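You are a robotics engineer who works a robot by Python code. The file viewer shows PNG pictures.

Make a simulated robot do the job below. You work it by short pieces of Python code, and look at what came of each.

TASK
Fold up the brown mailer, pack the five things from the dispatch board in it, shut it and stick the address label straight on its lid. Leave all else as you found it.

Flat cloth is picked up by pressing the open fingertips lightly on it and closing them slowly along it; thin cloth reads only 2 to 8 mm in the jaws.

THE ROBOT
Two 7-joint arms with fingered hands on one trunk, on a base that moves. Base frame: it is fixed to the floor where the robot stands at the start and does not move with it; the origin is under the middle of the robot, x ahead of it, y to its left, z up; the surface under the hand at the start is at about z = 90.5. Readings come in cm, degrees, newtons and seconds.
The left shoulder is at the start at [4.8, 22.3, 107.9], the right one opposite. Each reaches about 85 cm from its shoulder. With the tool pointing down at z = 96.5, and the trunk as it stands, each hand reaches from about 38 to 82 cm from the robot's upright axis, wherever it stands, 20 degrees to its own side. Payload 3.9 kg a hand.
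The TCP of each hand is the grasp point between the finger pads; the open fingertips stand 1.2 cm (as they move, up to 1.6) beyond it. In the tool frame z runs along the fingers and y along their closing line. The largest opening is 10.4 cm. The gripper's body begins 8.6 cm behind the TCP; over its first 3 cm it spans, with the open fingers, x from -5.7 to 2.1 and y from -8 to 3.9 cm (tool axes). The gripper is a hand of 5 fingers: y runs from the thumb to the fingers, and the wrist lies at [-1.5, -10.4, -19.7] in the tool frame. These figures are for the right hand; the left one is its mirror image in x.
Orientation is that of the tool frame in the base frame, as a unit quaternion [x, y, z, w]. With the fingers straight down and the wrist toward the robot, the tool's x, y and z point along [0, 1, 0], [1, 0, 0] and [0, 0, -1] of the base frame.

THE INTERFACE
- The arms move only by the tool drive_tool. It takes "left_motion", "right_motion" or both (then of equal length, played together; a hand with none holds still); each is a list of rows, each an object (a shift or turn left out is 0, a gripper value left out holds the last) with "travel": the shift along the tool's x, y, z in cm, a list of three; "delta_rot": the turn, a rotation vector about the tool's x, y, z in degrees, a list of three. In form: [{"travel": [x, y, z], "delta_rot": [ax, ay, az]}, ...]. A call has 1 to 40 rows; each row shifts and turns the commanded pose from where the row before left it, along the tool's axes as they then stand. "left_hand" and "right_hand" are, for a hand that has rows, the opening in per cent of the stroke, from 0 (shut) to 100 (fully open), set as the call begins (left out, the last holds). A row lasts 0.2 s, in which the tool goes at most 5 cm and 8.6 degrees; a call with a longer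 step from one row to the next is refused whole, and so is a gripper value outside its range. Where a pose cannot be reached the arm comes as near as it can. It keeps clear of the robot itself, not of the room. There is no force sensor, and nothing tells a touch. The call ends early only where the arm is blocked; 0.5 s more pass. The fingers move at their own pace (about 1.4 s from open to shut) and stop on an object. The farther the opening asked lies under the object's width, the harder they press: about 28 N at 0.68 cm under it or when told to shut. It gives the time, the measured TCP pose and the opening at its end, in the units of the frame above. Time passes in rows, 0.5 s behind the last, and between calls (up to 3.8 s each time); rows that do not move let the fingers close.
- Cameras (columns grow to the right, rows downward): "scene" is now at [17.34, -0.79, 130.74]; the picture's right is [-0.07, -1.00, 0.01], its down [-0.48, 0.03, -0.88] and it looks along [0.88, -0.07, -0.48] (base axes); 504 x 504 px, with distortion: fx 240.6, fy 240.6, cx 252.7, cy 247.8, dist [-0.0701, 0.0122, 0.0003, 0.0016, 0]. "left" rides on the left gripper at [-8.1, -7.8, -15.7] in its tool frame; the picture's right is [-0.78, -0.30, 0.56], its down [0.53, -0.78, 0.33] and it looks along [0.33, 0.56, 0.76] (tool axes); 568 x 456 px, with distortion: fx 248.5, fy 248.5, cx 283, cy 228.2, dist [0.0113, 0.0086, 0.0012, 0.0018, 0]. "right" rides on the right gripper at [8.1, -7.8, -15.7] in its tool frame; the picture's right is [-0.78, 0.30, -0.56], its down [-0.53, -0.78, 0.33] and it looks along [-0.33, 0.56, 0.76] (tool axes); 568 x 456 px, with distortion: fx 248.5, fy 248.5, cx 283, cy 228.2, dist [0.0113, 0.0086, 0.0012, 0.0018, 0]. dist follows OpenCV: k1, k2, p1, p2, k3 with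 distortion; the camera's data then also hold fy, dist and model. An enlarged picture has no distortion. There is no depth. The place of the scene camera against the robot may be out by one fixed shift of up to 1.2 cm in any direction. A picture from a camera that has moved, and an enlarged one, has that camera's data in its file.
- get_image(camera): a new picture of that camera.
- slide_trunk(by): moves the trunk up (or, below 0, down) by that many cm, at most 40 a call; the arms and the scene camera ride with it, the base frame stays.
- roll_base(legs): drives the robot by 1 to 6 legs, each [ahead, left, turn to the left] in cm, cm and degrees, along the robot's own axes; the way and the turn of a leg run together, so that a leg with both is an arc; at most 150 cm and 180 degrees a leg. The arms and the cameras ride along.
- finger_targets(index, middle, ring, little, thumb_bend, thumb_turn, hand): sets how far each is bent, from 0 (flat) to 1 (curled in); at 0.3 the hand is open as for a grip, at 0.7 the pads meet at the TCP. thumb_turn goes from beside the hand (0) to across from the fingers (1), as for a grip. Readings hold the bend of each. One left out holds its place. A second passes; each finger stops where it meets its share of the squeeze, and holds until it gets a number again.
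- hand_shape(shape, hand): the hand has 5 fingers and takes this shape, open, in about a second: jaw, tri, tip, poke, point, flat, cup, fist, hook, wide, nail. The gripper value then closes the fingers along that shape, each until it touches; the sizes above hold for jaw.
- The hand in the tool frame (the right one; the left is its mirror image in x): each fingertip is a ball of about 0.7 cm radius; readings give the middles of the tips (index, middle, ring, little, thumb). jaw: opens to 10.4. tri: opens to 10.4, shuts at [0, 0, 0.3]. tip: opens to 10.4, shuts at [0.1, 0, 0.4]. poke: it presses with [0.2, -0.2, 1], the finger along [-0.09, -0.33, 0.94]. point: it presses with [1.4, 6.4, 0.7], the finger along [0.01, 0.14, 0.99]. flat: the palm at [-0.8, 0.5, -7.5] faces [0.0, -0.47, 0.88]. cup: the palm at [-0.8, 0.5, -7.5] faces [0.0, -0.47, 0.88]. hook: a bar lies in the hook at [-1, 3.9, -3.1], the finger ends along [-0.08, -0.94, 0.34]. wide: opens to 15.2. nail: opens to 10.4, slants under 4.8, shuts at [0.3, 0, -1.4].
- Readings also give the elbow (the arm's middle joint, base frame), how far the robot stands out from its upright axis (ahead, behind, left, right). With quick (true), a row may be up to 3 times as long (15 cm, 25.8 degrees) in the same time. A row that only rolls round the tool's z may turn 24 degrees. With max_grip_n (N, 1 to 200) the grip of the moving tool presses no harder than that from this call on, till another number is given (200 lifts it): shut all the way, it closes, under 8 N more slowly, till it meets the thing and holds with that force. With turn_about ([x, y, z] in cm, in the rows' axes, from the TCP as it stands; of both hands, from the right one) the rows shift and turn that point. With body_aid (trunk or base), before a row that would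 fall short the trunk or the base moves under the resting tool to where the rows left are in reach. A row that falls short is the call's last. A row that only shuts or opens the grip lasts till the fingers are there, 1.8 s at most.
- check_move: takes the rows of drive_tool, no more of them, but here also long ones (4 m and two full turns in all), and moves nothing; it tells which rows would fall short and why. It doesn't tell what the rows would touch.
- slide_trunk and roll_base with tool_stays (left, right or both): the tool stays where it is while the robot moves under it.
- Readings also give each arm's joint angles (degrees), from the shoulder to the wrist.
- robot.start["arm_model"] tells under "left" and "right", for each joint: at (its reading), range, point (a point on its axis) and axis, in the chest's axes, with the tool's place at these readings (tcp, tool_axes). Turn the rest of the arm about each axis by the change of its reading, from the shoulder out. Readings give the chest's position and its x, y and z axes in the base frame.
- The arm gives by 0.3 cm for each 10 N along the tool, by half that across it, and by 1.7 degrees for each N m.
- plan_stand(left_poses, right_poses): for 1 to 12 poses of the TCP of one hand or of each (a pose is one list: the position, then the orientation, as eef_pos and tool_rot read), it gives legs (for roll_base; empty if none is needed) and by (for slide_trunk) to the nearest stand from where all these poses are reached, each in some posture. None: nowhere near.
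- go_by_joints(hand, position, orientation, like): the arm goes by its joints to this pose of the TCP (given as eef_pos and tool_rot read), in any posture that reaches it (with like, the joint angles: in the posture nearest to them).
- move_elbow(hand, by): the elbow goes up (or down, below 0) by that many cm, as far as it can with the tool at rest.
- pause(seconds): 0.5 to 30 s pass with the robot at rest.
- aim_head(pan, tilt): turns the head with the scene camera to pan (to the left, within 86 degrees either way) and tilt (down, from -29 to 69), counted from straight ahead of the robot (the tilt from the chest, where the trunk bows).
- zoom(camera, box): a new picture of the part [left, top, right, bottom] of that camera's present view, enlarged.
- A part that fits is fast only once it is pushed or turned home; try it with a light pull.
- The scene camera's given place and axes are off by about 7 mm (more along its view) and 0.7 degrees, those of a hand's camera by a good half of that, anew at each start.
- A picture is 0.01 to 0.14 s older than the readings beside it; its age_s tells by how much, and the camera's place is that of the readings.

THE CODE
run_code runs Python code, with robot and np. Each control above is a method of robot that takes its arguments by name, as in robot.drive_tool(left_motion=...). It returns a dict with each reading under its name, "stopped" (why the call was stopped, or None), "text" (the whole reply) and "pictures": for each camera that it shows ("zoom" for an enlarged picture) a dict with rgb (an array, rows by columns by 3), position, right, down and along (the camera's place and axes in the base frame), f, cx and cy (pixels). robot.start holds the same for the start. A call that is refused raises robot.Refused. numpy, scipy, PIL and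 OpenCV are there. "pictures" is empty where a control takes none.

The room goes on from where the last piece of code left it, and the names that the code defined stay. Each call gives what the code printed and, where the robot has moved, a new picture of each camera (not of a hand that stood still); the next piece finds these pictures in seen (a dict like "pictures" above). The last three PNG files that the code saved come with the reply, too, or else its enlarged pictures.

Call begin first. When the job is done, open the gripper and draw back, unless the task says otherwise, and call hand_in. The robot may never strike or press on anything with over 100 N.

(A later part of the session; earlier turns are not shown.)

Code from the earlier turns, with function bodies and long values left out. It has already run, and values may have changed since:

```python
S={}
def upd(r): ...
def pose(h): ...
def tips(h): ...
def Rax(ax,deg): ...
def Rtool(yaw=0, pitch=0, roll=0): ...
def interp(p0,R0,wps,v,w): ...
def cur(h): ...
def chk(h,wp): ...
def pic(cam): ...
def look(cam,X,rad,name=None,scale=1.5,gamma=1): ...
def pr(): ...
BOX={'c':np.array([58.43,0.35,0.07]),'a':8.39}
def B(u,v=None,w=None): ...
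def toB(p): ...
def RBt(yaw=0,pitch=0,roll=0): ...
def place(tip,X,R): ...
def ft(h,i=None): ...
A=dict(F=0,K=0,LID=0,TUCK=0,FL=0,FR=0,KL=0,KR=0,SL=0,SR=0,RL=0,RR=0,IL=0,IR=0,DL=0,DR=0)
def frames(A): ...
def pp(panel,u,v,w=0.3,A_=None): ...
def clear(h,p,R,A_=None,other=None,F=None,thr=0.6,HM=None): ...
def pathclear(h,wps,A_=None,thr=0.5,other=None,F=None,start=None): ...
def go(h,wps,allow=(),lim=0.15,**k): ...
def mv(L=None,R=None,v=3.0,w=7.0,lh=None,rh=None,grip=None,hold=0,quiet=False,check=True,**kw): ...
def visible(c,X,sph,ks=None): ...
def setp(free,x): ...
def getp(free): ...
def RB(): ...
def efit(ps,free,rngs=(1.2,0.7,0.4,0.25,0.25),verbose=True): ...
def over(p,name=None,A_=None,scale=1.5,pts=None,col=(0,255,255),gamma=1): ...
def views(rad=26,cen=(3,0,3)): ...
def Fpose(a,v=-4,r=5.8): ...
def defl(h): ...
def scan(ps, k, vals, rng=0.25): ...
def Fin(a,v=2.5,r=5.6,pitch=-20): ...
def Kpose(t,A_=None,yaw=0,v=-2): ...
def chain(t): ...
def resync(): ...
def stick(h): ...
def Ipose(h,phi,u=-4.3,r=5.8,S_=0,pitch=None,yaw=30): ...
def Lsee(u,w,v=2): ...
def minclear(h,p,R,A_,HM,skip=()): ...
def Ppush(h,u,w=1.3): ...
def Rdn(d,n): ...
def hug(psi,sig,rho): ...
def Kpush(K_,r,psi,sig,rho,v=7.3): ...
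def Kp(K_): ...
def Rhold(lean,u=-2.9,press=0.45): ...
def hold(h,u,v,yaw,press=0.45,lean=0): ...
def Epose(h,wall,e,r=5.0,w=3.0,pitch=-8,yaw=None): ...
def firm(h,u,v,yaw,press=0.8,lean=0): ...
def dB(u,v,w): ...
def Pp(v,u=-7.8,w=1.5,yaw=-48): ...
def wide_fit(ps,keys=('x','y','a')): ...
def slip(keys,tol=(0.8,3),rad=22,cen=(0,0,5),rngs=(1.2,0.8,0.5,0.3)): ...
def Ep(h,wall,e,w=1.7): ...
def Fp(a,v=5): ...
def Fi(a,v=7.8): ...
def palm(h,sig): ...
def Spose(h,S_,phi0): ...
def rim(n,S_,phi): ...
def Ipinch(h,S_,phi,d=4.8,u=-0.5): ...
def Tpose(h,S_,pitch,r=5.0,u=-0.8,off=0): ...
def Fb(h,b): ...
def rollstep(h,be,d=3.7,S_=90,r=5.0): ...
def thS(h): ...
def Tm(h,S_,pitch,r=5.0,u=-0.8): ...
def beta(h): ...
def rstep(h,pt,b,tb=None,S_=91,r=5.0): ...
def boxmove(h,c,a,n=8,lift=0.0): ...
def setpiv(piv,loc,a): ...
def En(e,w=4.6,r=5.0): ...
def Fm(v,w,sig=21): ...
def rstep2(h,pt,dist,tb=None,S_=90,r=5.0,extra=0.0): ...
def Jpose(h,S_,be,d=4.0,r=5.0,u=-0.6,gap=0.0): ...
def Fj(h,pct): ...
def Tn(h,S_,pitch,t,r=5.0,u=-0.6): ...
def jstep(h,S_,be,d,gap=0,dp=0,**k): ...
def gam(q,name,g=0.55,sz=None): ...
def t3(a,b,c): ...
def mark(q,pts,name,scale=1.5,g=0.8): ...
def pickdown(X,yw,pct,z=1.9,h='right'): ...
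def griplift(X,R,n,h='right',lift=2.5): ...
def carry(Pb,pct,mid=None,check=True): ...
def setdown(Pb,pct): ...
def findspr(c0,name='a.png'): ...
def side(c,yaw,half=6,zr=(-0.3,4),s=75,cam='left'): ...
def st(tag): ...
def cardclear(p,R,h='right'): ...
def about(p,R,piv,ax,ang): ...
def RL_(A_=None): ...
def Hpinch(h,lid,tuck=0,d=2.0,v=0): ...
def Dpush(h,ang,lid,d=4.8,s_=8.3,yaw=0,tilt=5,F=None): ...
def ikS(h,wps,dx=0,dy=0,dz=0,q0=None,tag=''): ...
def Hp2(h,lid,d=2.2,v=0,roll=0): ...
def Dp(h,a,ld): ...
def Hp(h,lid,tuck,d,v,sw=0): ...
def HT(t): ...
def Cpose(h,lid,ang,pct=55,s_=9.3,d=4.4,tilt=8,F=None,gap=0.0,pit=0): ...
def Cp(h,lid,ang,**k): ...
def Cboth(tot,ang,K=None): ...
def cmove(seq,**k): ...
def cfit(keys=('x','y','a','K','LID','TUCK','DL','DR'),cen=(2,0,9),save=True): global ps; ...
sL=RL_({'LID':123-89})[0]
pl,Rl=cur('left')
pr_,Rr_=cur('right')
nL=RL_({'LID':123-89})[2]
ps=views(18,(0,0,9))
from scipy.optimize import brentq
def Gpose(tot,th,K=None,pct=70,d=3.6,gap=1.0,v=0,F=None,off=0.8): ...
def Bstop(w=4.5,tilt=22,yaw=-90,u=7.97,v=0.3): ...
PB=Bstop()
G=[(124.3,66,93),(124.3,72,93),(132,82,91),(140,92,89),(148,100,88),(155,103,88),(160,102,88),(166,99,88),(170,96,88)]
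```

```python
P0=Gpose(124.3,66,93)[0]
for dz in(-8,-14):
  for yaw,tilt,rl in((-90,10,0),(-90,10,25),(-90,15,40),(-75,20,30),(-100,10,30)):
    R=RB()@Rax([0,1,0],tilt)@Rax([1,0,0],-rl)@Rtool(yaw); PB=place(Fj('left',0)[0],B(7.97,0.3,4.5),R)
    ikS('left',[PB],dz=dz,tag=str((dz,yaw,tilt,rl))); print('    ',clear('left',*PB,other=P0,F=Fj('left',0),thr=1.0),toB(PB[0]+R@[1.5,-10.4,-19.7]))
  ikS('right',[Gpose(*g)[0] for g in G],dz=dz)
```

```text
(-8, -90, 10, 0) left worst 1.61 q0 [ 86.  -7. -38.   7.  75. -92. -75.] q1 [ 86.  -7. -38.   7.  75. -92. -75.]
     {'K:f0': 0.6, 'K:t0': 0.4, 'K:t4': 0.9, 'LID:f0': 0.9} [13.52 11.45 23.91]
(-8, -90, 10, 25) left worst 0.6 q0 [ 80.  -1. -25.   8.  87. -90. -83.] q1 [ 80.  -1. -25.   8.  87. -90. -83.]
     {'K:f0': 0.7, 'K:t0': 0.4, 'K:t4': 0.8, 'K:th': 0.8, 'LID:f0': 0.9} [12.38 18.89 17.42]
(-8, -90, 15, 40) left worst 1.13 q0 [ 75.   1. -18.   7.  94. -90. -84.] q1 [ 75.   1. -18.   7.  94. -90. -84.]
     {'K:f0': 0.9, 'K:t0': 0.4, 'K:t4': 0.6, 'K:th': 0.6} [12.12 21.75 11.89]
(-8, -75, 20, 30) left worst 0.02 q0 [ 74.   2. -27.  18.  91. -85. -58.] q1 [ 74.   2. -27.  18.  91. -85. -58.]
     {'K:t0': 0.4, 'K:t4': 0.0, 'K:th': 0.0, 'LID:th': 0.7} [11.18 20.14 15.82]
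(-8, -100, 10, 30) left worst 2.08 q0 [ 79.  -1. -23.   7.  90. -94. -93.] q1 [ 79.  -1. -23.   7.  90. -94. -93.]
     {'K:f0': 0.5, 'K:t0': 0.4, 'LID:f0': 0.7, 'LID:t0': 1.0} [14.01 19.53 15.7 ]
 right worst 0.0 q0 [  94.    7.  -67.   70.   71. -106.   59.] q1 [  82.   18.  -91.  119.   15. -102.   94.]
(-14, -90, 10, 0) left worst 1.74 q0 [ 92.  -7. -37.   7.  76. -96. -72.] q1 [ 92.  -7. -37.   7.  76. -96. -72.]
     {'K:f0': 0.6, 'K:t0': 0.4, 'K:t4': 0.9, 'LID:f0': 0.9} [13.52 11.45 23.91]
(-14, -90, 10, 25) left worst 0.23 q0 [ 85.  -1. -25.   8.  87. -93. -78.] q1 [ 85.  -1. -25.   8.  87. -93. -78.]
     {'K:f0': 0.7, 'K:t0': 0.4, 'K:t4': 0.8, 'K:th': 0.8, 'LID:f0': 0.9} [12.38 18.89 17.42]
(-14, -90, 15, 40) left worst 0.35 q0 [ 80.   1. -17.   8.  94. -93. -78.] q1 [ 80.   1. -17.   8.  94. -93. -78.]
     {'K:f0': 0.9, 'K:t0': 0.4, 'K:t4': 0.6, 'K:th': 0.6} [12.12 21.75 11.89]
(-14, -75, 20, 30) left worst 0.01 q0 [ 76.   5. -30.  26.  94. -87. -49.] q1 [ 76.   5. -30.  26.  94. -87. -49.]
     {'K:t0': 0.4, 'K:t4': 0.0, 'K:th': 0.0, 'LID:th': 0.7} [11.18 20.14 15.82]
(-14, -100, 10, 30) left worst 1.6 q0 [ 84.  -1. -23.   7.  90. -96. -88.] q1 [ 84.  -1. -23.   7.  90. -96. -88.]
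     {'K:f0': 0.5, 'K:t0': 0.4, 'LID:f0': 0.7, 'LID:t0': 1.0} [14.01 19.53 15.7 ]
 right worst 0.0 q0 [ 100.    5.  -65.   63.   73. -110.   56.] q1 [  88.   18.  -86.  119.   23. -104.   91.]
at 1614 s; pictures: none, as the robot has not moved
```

```python
def Bstop(w=4.5,tilt=20,yaw=-78,rl=30,u=7.97,v=0.0):
    R=RB()@Rax([0,1,0],tilt)@Rax([1,0,0],-rl)@Rtool(yaw); return place(Fj('left',0)[0],B(u,v,w),R)
pl,Rl=cur('left'); pr_,Rr_=cur('right')
mv(L=[(pl+[0,2,9],Rl)],R=[(pr_+[0,-2,9],Rr_)],lh=0,rh=70,v=3)
upd(robot.slide_trunk(by=-9)); resync()
PB=Bstop(u=8.7)
WB=[(PB[0]+dB(-4,16,13),PB[1]),(PB[0]+dB(0,9,5),PB[1]),PB]
print(pathclear('left',WB)); Q=ikS('left',interp(*cur('left'),WB,4,8)); print(Q[::2].round()); print(chk('left',WB)[:300])
```

```text
left at [57.44 23.56 31.09] err [-0.12  0.05 -0.02] rerr 0.3 w 4.51 q [ 65  63 -40 114  74 -52   0]
right at [ 55.5  -21.5   31.08] err [-0.21  0.27 -0.1 ] rerr 0.2 w 7.2 q [ 74  68 -51 118  70 -49  10]
{}
 left worst 0.0 q0 [ 72.  64. -44. 110.  87. -52.  -7.] q1 [ 78.   7. -50.  25. 115. -82. -57.]
[[ 72.  64. -44. 110.  87. -52.  -7.]
 [ 73.  56. -43.  95. 102. -61. -21.]
 [ 76.  46. -43.  79. 112. -74. -31.]
 [ 80.  35. -45.  58. 118. -88. -39.]
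 [ 82.  25. -47.  40. 118. -94. -47.]
 [ 83.  15. -49.  24. 116. -92. -57.]
 [ 79.  10. -50.  27. 115. -85. -56.]]
every row is in reach
left fingertips at the last pose, as now bent (base frame): [[78.4, 29.6, 94.9], [80.1, 29.6, 94.1], [81.6, 29.3, 93.8], [83.4, 29.4, 94.2], [79.3, 29.8, 94.8]]
at 1619 s; pictures: scene, right, left
```

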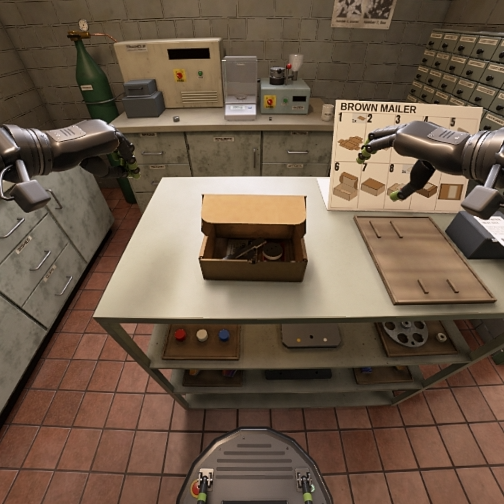

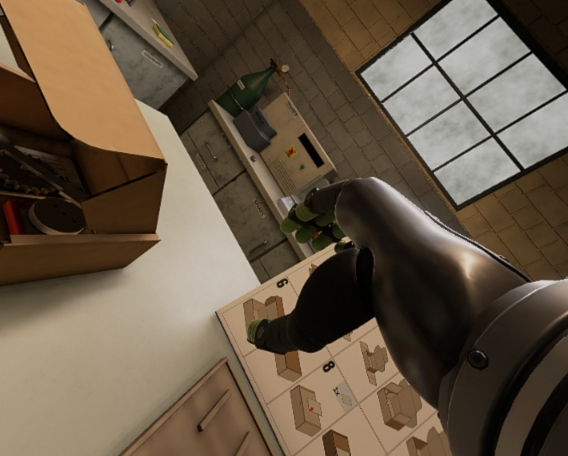

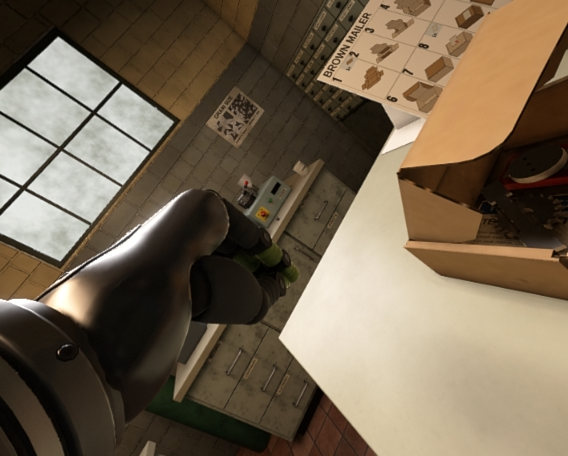

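```python
go('left',WB,v=3,w=7)
PB2=Bstop(u=7.7); mv(L=[PB2],v=0.6)
mv(L=[(PB2[0]+dB(-3.2,0,0),PB2[1])],v=0.6)
BOX['c']=BOX['c']+dB(-3.0,0,0)
ps=[pic('left'),pic('right'),look('scene',B(0,0,8),17)]
efit(ps,['x','y','a','K','LID','TUCK'],rngs=(1.5,1.0,0.6,0.4,0.25)); over(ps[2],'a.png'); print(toB(tips('left')))
```

```text
left at [65.25  1.41  4.27] err [-0.1  -0.09 -0.06] rerr 0.2 w 0.0 q [ 77   9 -51  30 115 -81 -55]
left at [64.3   1.56  4.16] err [-0.05  0.02 -0.17] rerr 0.3 w 0.0 q [ 74  12 -51  38 114 -79 -51]
left at [61.14  1.57  4.25] err [-0.02 -0.1  -0.08] rerr 0.2 w 0.0 q [ 70  19 -53  55 116 -73 -44]
fit {'x': 53.2, 'y': 0.64, 'a': 2.0, 'K': 94.8, 'LID': 27.5, 'TUCK': 69.7} med res 0.03 n {'K': 0, 'LID': 0, 'TUCK': 47}
[[ 7.39  0.12  4.19]
 [ 9.06  0.59  3.39]
 [10.58  0.63  3.21]
 [12.29  1.25  3.58]
 [ 8.22  0.57  4.09]]
at 1626 s; pictures: scene, left, a.png
```

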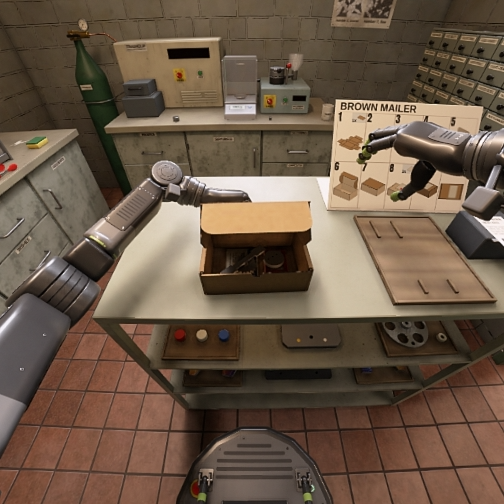

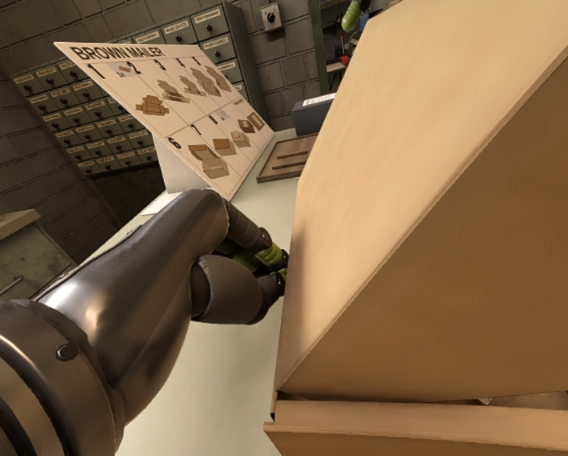

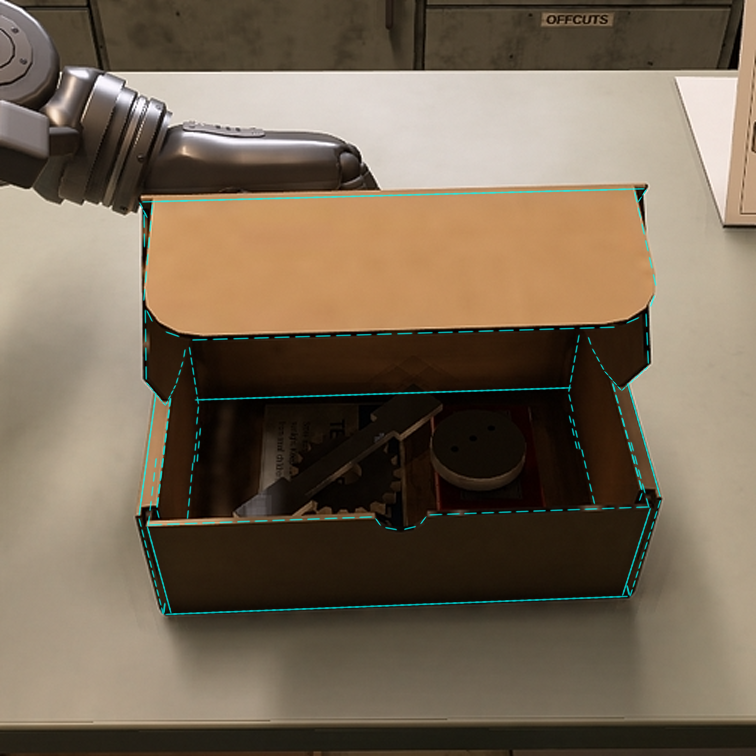

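```python
FG=np.array(ft('right')); print(FG.round(2).tolist())
tot=A['K']+A['LID']; th0=A['TUCK']; K1=A['K']
def GP(tot,th,K,off=0.8,d=4.3,gap=1.2): return Gpose(tot,th,K,d=d,gap=gap,v=0.2,F=FG,off=off)[0]
P0=GP(tot,th0,K1,off=1.3,d=4.5)
WR=[(P0[0]-P0[1][:,2]*7+dB(0,-8,0),P0[1]),(P0[0]-P0[1][:,2]*4,P0[1]),P0]
print(pathclear('right',WR)); ikS('right',interp(*cur('right'),WR+[GP(*g) for g in G[2:7]],4,8))
go('right',WR[:2],v=3.5); go('right',WR[2:],v=1.2)
ps=[pic('left'),pic('right'),look('scene',B(0,0,9),17)]
efit(ps,['x','y','a','K','LID','TUCK','F'],rngs=(0.6,0.4,0.25)); over(ps[2],'a.png'); over(ps[1],'b.png')
```

```text
[[0.52, 4.4, 0.42], [-1.06, 4.34, 0.39], [-2.72, 4.41, 0.1], [-4.25, 4.44, -1.21], [0.0, -4.48, 0.36]]
{}
 right worst 0.0 q0 [ 72.  57. -37. 120.  65. -70.  16.] q1 [  87.   20.  -86.  128.   22. -106.   92.]
right at [53.2   0.9  22.27] err [ 0.06  0.07 -0.  ] rerr 0.2 w 7.2 q [ 111   14  -77   82   86 -101   65]
right at [51.95  0.77 18.26] err [-0.05 -0.02 -0.18] rerr 0.2 w 7.2 q [107  16 -78  89  83 -99  70]
fit {'x': 52.91, 'y': 0.62, 'a': 2.1, 'K': 93.7, 'LID': 28.3, 'TUCK': 70.0, 'F': 88.7} med res 0.02 n {'K': 0, 'LID': 0, 'TUCK': 66, 'F': 31}
at 1630 s; pictures: scene, right, a.png, b.png
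```

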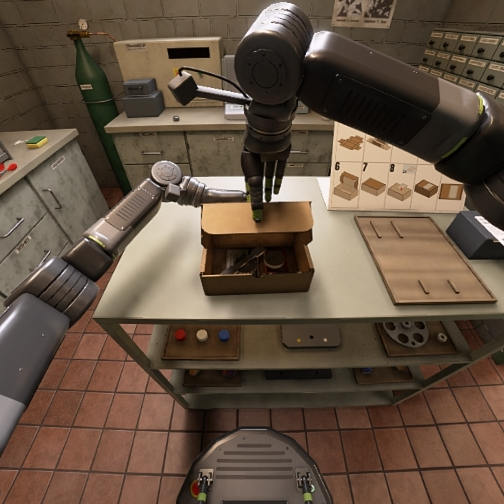

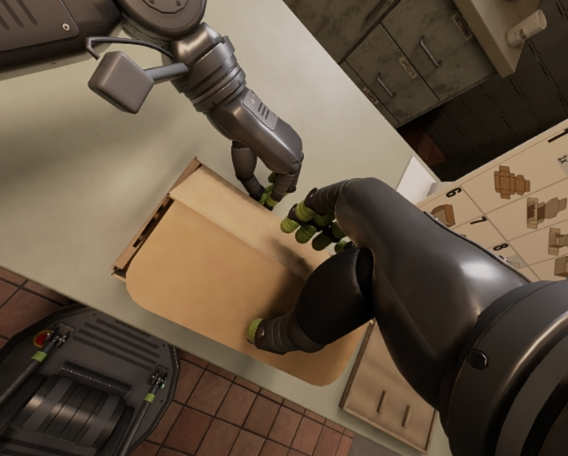

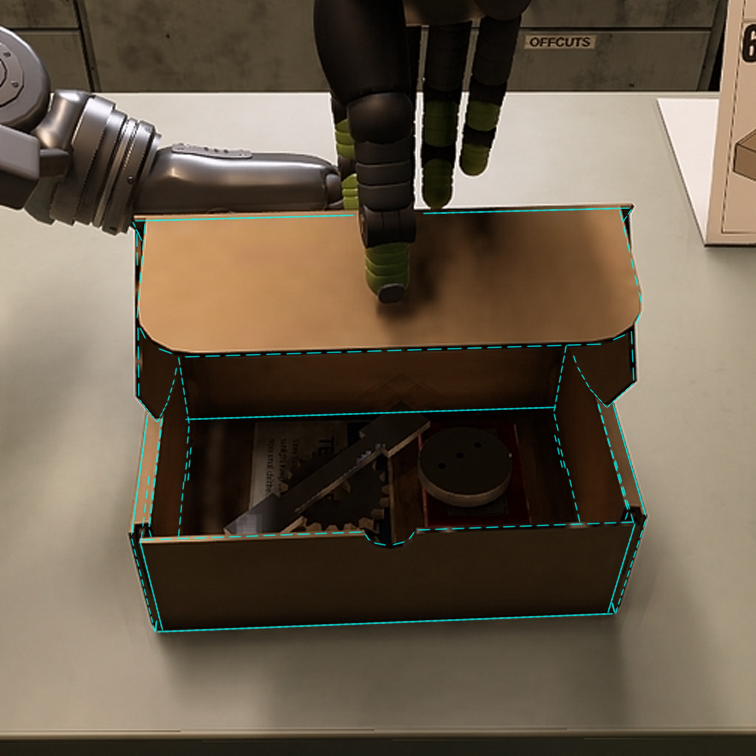

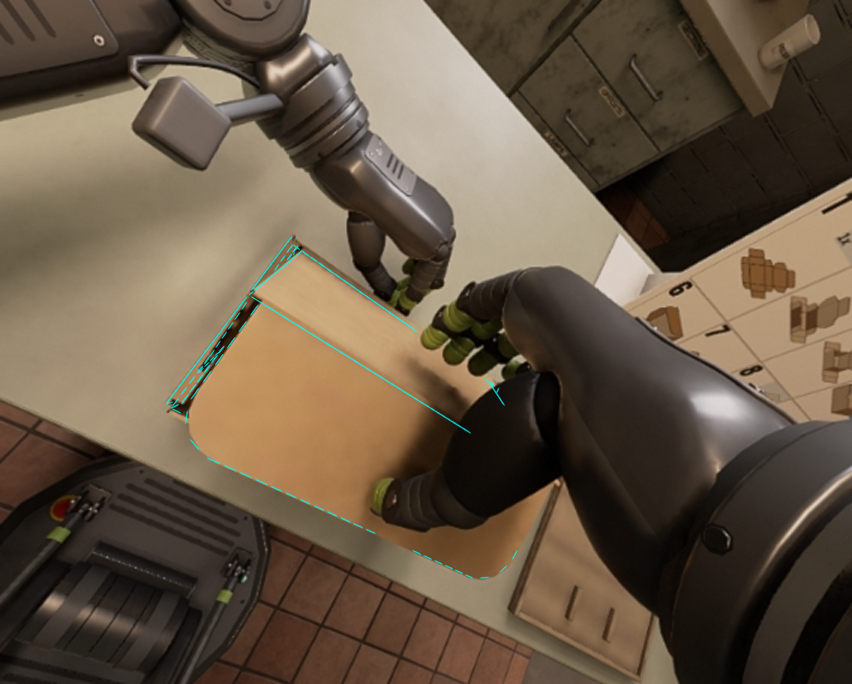

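```python
def dd(th): return 4.5-0.4*(th-70)/33
def gmove(seq,**k): return mv(R=[GP(t,th,K,d=dd(th)) for t,th,K in seq],v=0.7,w=3,**k)
def gfit(keys=('x','y','a','K','LID','TUCK')):
    global ps
    ps=[pic('left'),look('right',B(-4,3,9),13),look('scene',B(-2,0,8),15)]
    efit(ps,list(keys),rngs=(1.0,0.6,0.4,0.25,0.2)); over(ps[0],'a.png',gamma=0.8);over(ps[1],'b.png',gamma=0.8);over(ps[2],'c.png',gamma=0.8)
    T=frames(A)['TUCK']; print('tuck tip',toB(pp('TUCK',34.25,0,0)),'wall top',toB(pp('F',-14.2,0,0.3)),'thumb in tuck',(toB(tips('right')[4])-T[:3,3])@T[:3,:3],'ft',ft('right')[[1,4]].round(2).tolist(),defl('right')[1],'stop',toB(tips('left')[0]))
gmove([(122,70,93.7),(126,76,93.5),(131,83,93),(136,89,92.5),(141,95,92),(145,100,92)])
A.update(K=92,LID=52,TUCK=94); gfit()
```

```text
right at [50.19  0.84 13.02] err [-0.08  0.11 -0.07] rerr 0.2 w 7.25 q [105  21 -87 119  55 -94  93]
fit {'x': 52.81, 'y': 0.67, 'a': 2.2, 'K': 91.9, 'LID': 50.2, 'TUCK': 93.4} med res 0.01 n {'K': 0, 'LID': 0, 'TUCK': 58}
tuck tip [-7.75  0.   10.45] wall top [-6.91 -0.    7.45] thumb in tuck [32.7   0.28 -0.09] ft [[-1.06, 4.34, 0.39], [0.0, -4.48, 0.36]] [-0.08  0.11 -0.07] stop [7.69 0.28 4.25]
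at 1633 s; pictures: scene, right, a.png, b.png, c.png
```

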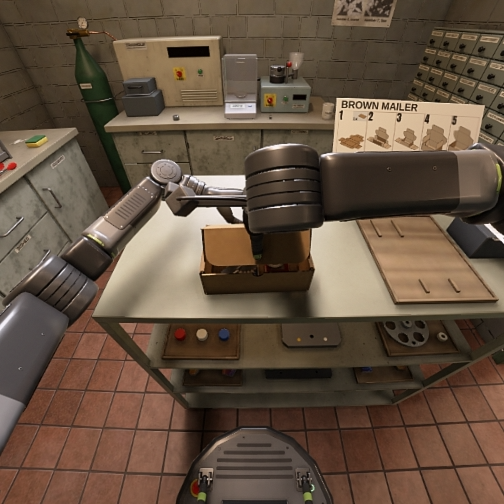

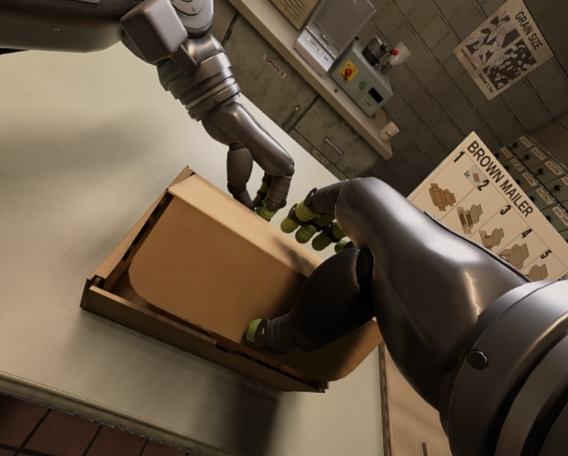

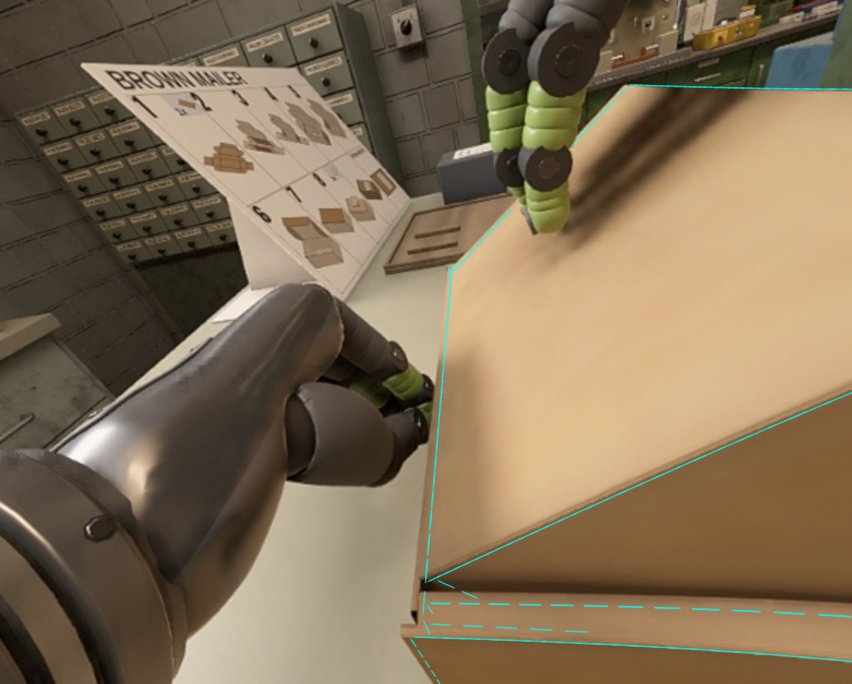

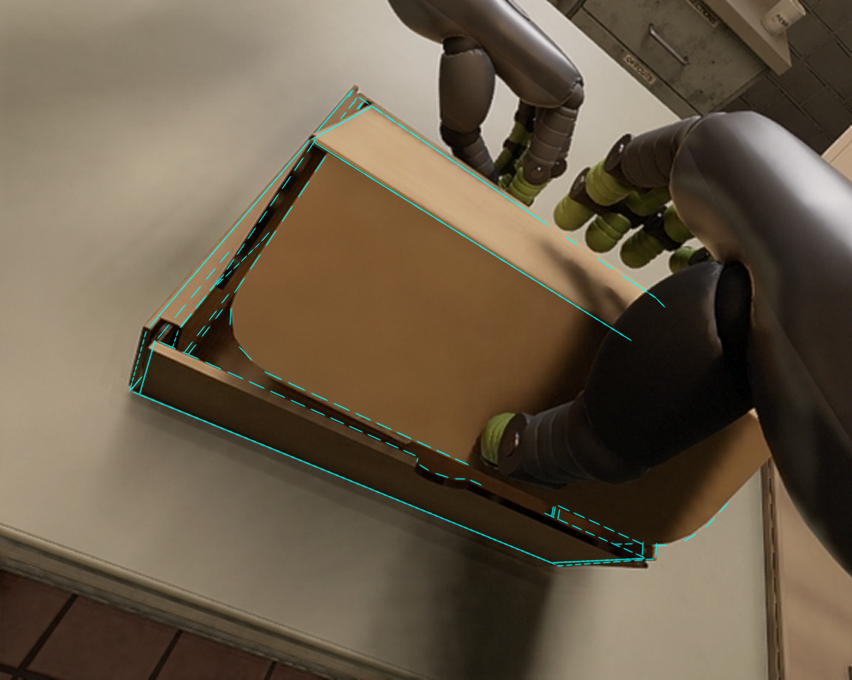

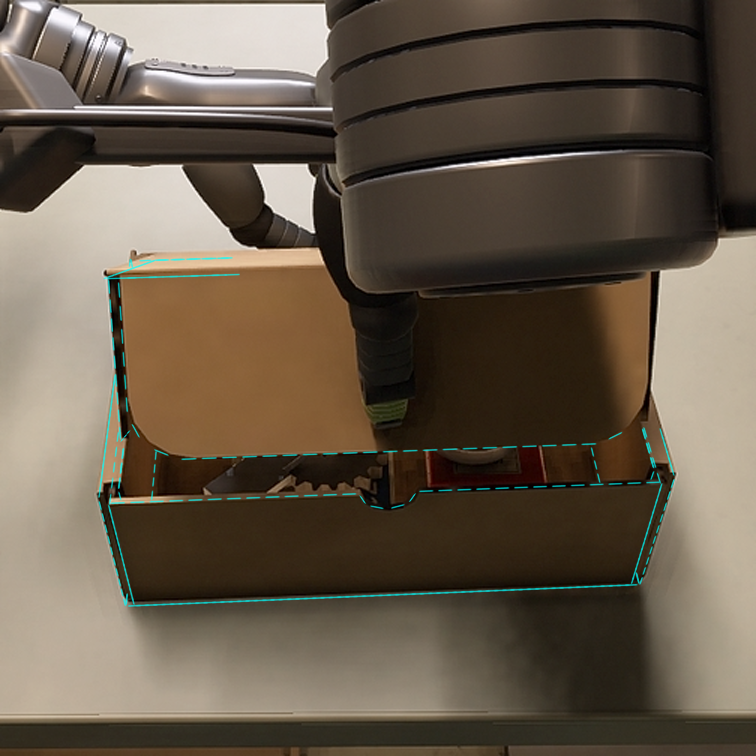

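```python
BOX0=(BOX['c'].copy(),BOX['a'])
def nudge(du,dw,dp=0,**k):
    p,R=cur('right'); X=p+R@FG[4]; R2=RB()@Rax([0,1,0],-dp)@RB().T@R
    return mv(R=[place(FG[4],X+dB(du,0,dw),R2)],v=0.4,w=2,**k)
nudge(0.9,-1.3,5)
A.update(LID=A['LID']+4,TUCK=102); gfit()
```

```text
right at [50.99  0.91 12.3 ] err [-0.06  0.15  0.13] rerr 0.2 w 7.46 q [104  21 -90 121  48 -94  95]
fit {'x': 52.83, 'y': 0.8, 'a': 1.9, 'K': 94.0, 'LID': 55.6, 'TUCK': 101.7} med res 0.02 n {'K': 0, 'LID': 0, 'TUCK': 39}
tuck tip [-7.43  0.    8.16] wall top [-6.91  0.    7.45] thumb in tuck [31.42  0.16  0.49] ft [[-1.06, 4.34, 0.39], [0.0, -4.48, 0.36]] [-0.06  0.15  0.13] stop [7.66 0.18 4.24]
at 1634 s; pictures: scene, right, a.png, b.png, c.png
```

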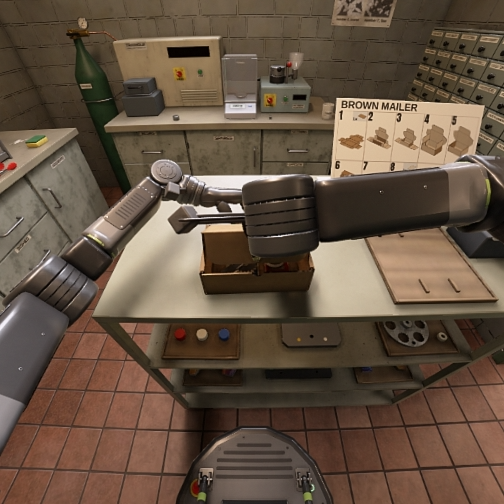

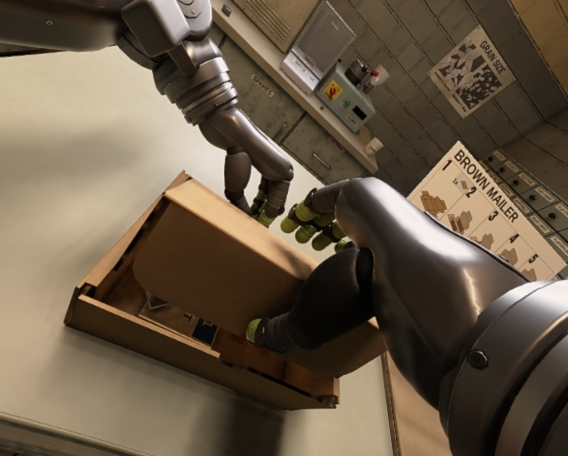

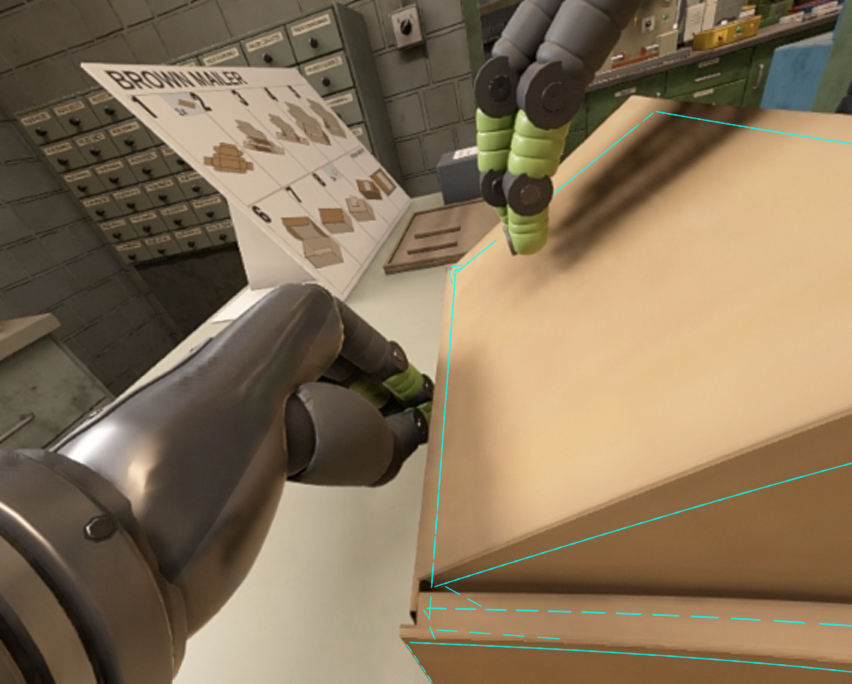

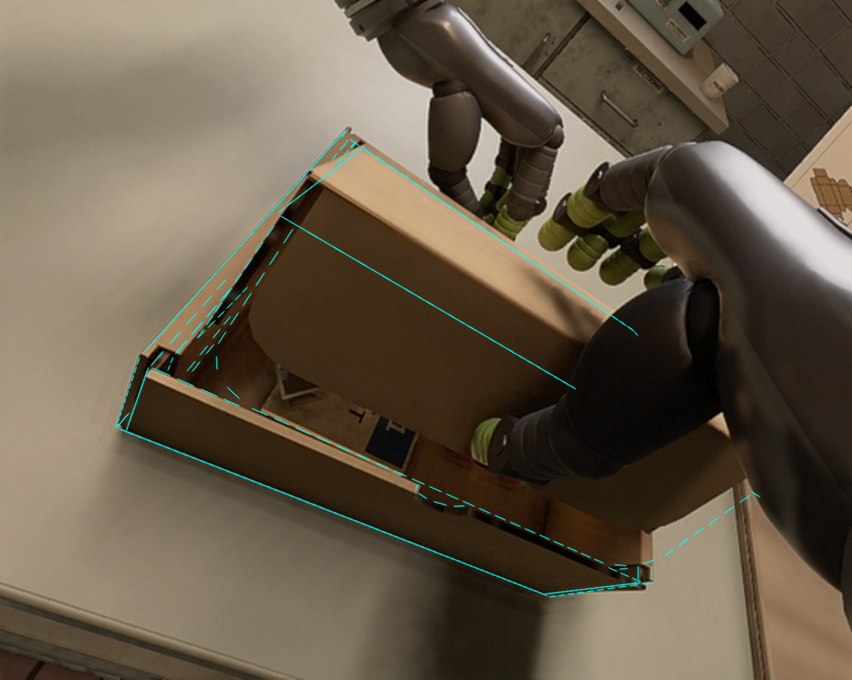

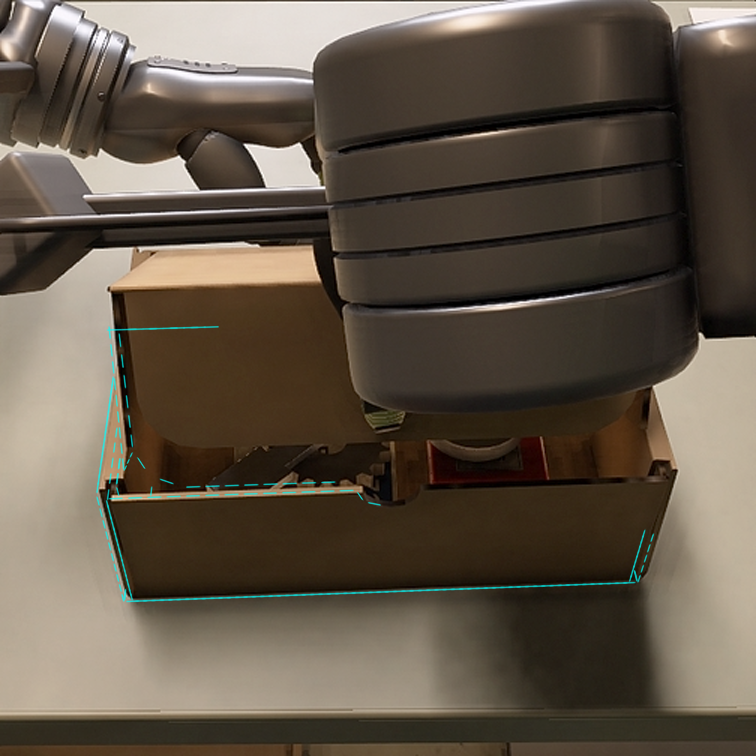

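```python
BOX['c']=BOX0[0].copy(); BOX['a']=BOX0[1]; A.update(K=92,LID=52,TUCK=108)
efit(ps,['x','y','a','K','LID','TUCK'],rngs=(0.6,0.4,0.25,0.2)); over(ps[0],'a.png',gamma=0.8);over(ps[1],'b.png',gamma=0.7);over(ps[2],'c.png',gamma=0.7)
T=frames(A)['TUCK']; print('tuck tip',toB(pp('TUCK',34.25,0,0)),'thumb in tuck',(toB(tips('right')[4])-T[:3,3])@T[:3,:3])
T=frames(A)['LID']; print('fingers in lid',(toB(tips('right')[:3])-T[:3,3])@T[:3,:3]); print(ft('right'),S['right_bend'])
```

```text
fit {'x': 52.84, 'y': 0.7, 'a': 1.9, 'K': 89.3, 'LID': 56.2, 'TUCK': 106.8} med res 0.02 n {'K': 0, 'LID': 0, 'TUCK': 39}
tuck tip [-6.21 -0.    8.95] thumb in tuck [32.55  0.26 -0.4 ]
fingers in lid [[21.13  0.81 -1.86]
 [21.19 -0.77 -1.84]
 [21.36 -2.43 -2.08]]
[[ 0.52  4.4   0.42]
 [-1.06  4.34  0.39]
 [-2.72  4.41  0.1 ]
 [-4.25  4.44 -1.21]
 [ 0.   -4.48  0.36]] [0.42, 0.42, 0.42, 0.43, 0.41, 0.99]
at 1634 s; pictures: a.png, b.png, c.png
```

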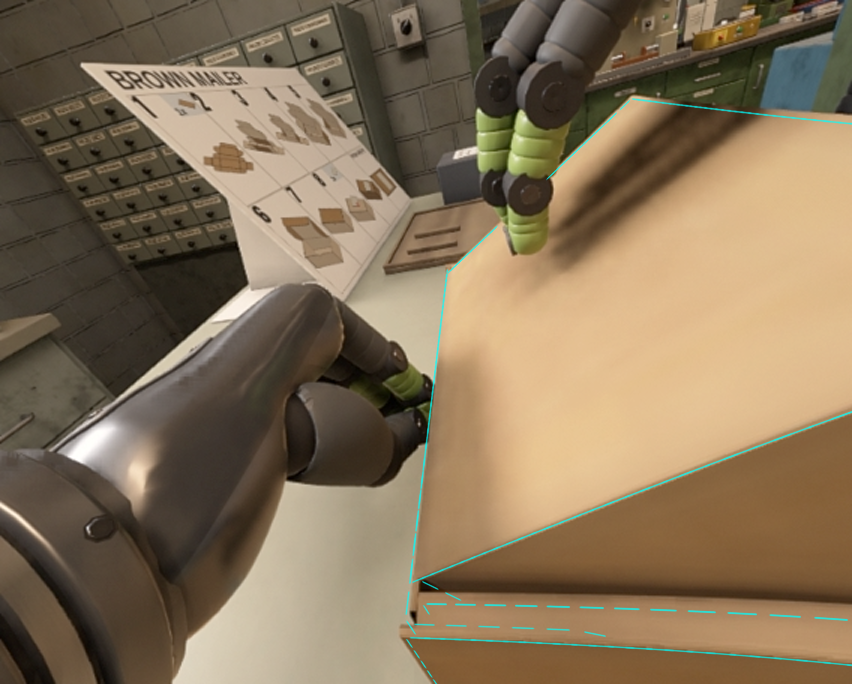

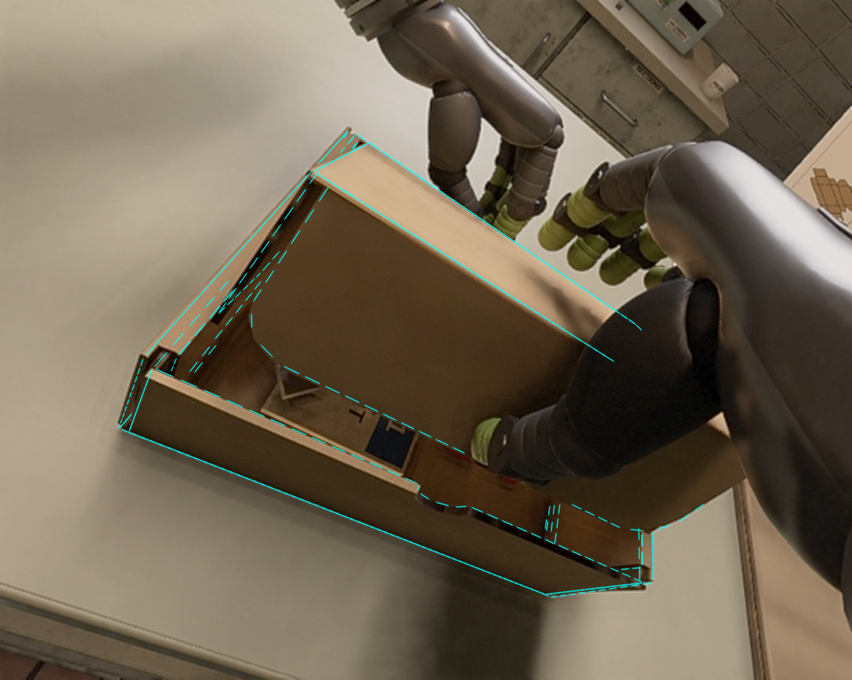

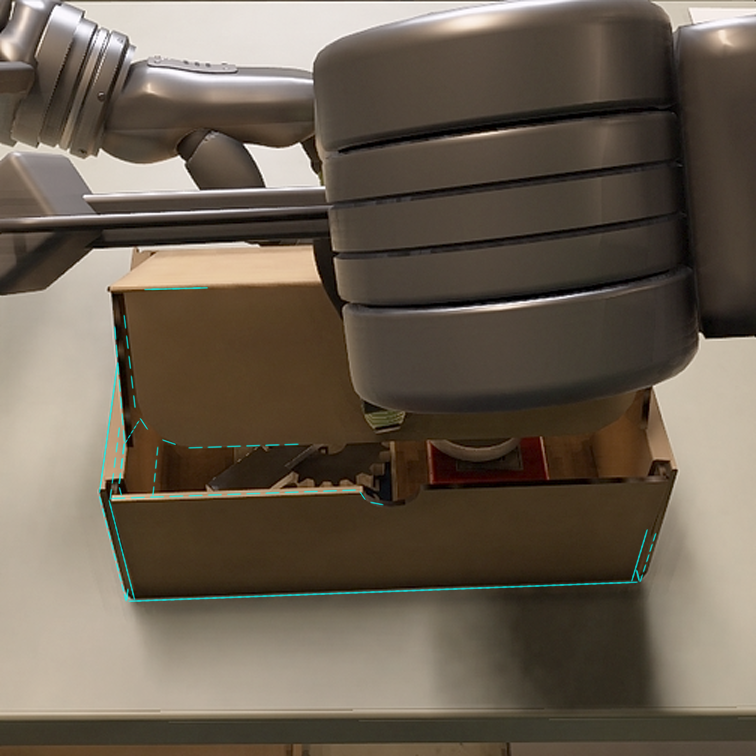

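```python
def swing(deg,dr=0,dp=None,n=4,**k):
    p,R=cur('right'); H=pp('LID',14.25,0,0.15); X=p+R@FG[4]; ax=dB(0,-1,0); W=[]
    r=X-H; r-=ax*(r@ax); er=r/np.linalg.norm(r)
    for t in np.linspace(0,1,n+1)[1:]:
        Q=Rax(ax,deg*t); W.append(place(FG[4],H+Q@(X-H+er*dr*t),Rax(ax,(deg if dp is None else dp)*t)@R))
    print('thumb to',toB(W[-1][0]+W[-1][1]@FG[4]))
    return mv(R=W,v=0.4,w=2,**k)
swing(10.5,dr=0.15)
A.update(LID=A['LID']+10,TUCK=105); gfit(('x','y','a','K','LID','TUCK'))
```

```text
thumb to [-6.5   0.1   8.12]
right at [50.21  0.63 10.55] err [ 0.01 -0.1   0.06] rerr 0.3 w 7.61 q [101  20 -98 128  32 -99 104]
fit {'x': 52.85, 'y': 0.8, 'a': 1.7, 'K': 91.9, 'LID': 56.8, 'TUCK': 91.9} med res 0.01 n {'K': 0, 'LID': 0, 'TUCK': 26}
tuck tip [-8.14  0.    8.88] wall top [-6.91 -0.    7.45] thumb in tuck [34.04 -0.22  1.76] ft [[-1.16, 4.52, 0.45], [-0.1, -4.47, 0.32]] [ 0.01 -0.1   0.06] stop [7.65 0.22 4.17]
at 1636 s; pictures: scene, right, a.png, b.png, c.png
```

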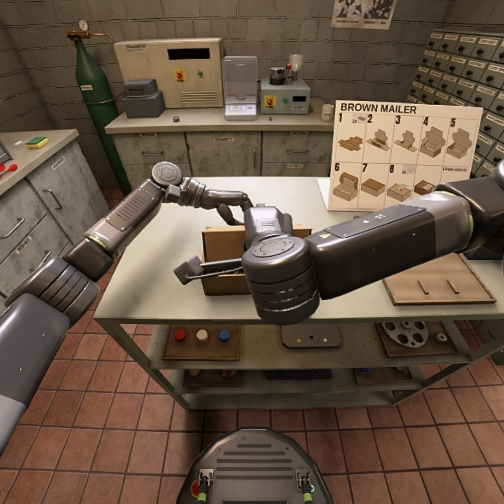

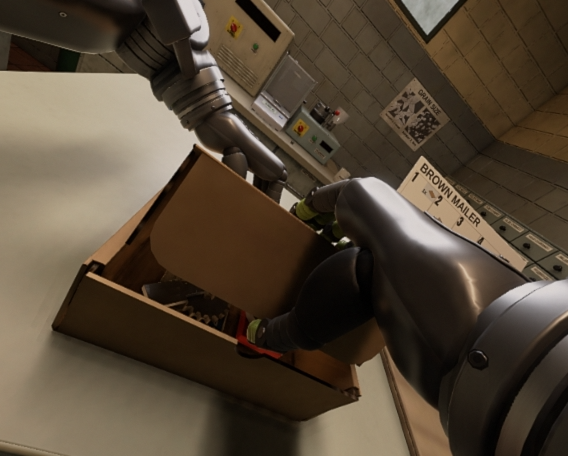

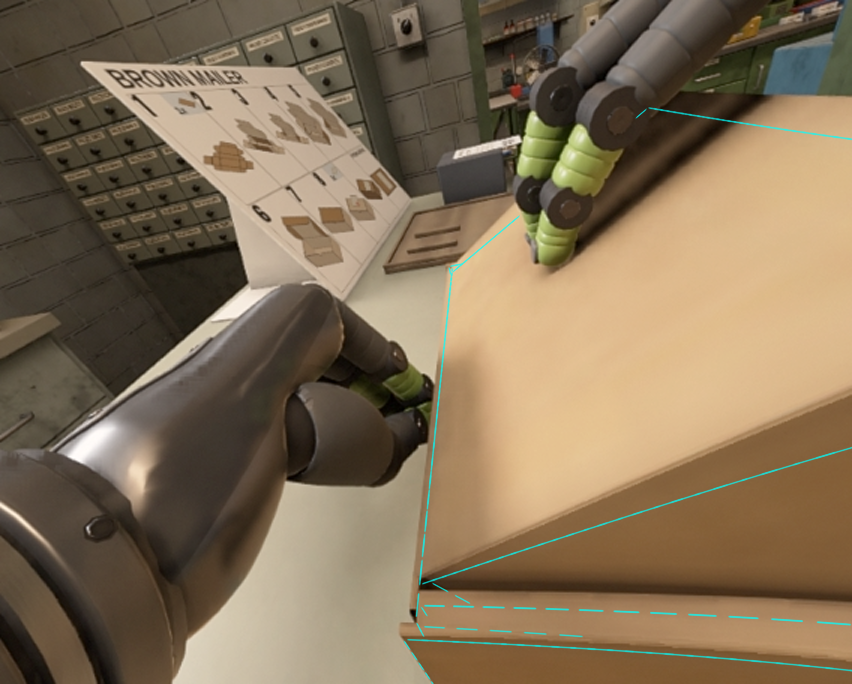

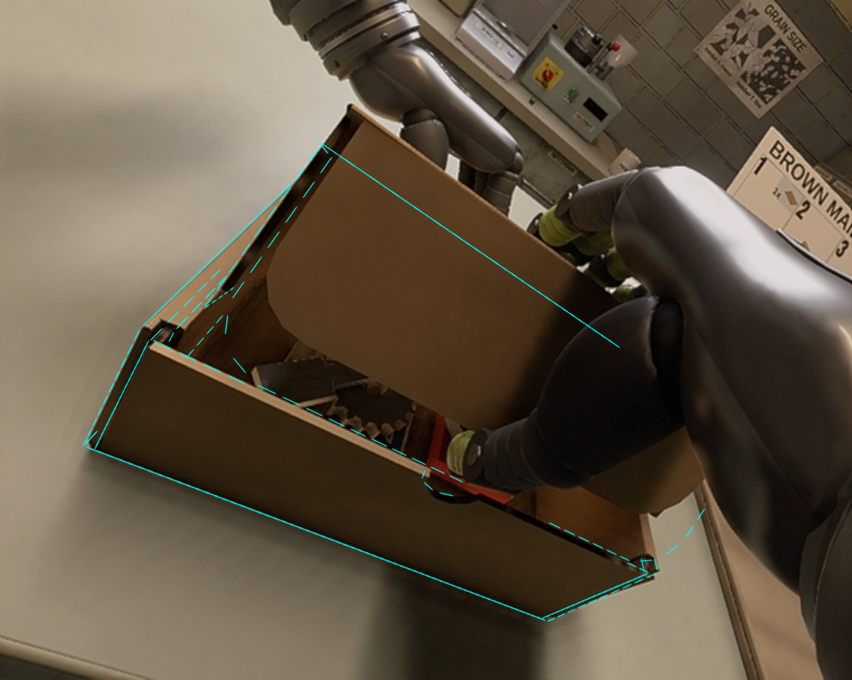

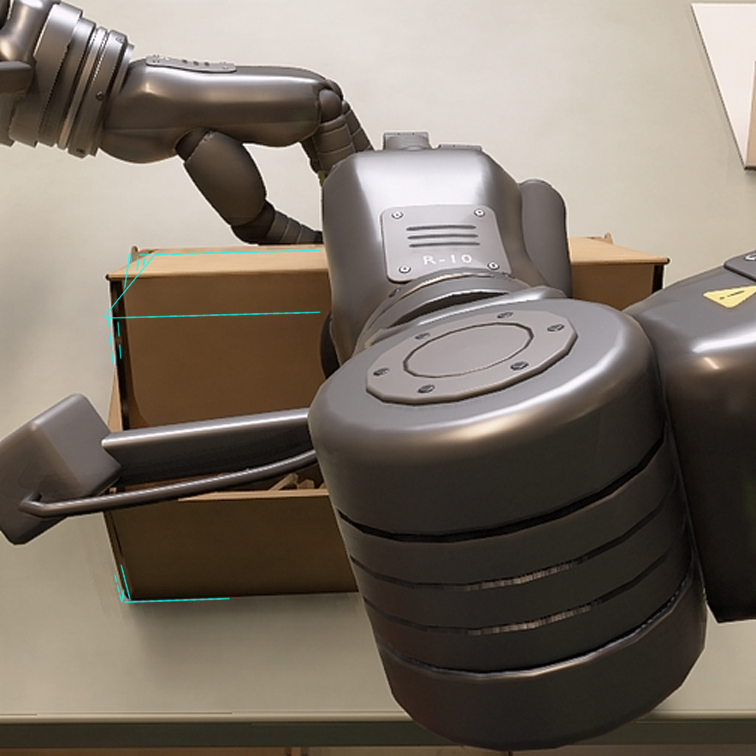

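```python
BOX['c']=BOX0[0].copy(); BOX['a']=BOX0[1]; A.update(K=91,LID=51,TUCK=100)
scan(ps,'TUCK',np.arange(75,112,1.))
efit(ps,['x','y','a','K','LID','TUCK'],rngs=(0.6,0.4,0.25,0.2)); over(ps[0],'a.png',gamma=0.8);over(ps[1],'b.png',gamma=0.7)
T=frames(A)['TUCK']; print('tuck tip',toB(pp('TUCK',34.25,0,0)),'thumb in tuck',(toB(tips('right')[4])-T[:3,3])@T[:3,:3])
T=frames(A)['LID']; print('fingers in lid',(toB(tips('right')[:3])-T[:3,3])@T[:3,:3]); print(ft('right'),S['right_bend'],S['right_width'])
print(clear('right',*pose('right'),thr=1.0))
```

```text
fit {'x': 52.78, 'y': 0.72, 'a': 2.6, 'K': 94.7, 'LID': 45.9, 'TUCK': 101.4} med res 0.02 n {'K': 0, 'LID': 0, 'TUCK': 23}
tuck tip [-7.26 -0.   10.34] thumb in tuck [35.75 -0.04  1.73]
fingers in lid [[20.91  0.57 -0.47]
 [20.84 -1.19 -0.47]
 [21.25 -2.82 -0.65]]
[[ 0.59  4.48  0.38]
 [-1.16  4.52  0.45]
 [-2.8   4.53  0.01]
 [-4.25  4.44 -1.21]
 [-0.1  -4.47  0.32]] [0.41, 0.41, 0.41, 0.43, 0.4, 0.99] 7.61
{'F:t4': 0.7, 'LID:f3': 0.6, 'LID:t0': -0.2, 'LID:t1': -0.3, 'LID:t2': -0.1, 'LID:t3': 0.3, 'TUCK:t4': 0.3, 'TUCK:th': 0.1}
at 1636 s; pictures: a.png, b.png
```

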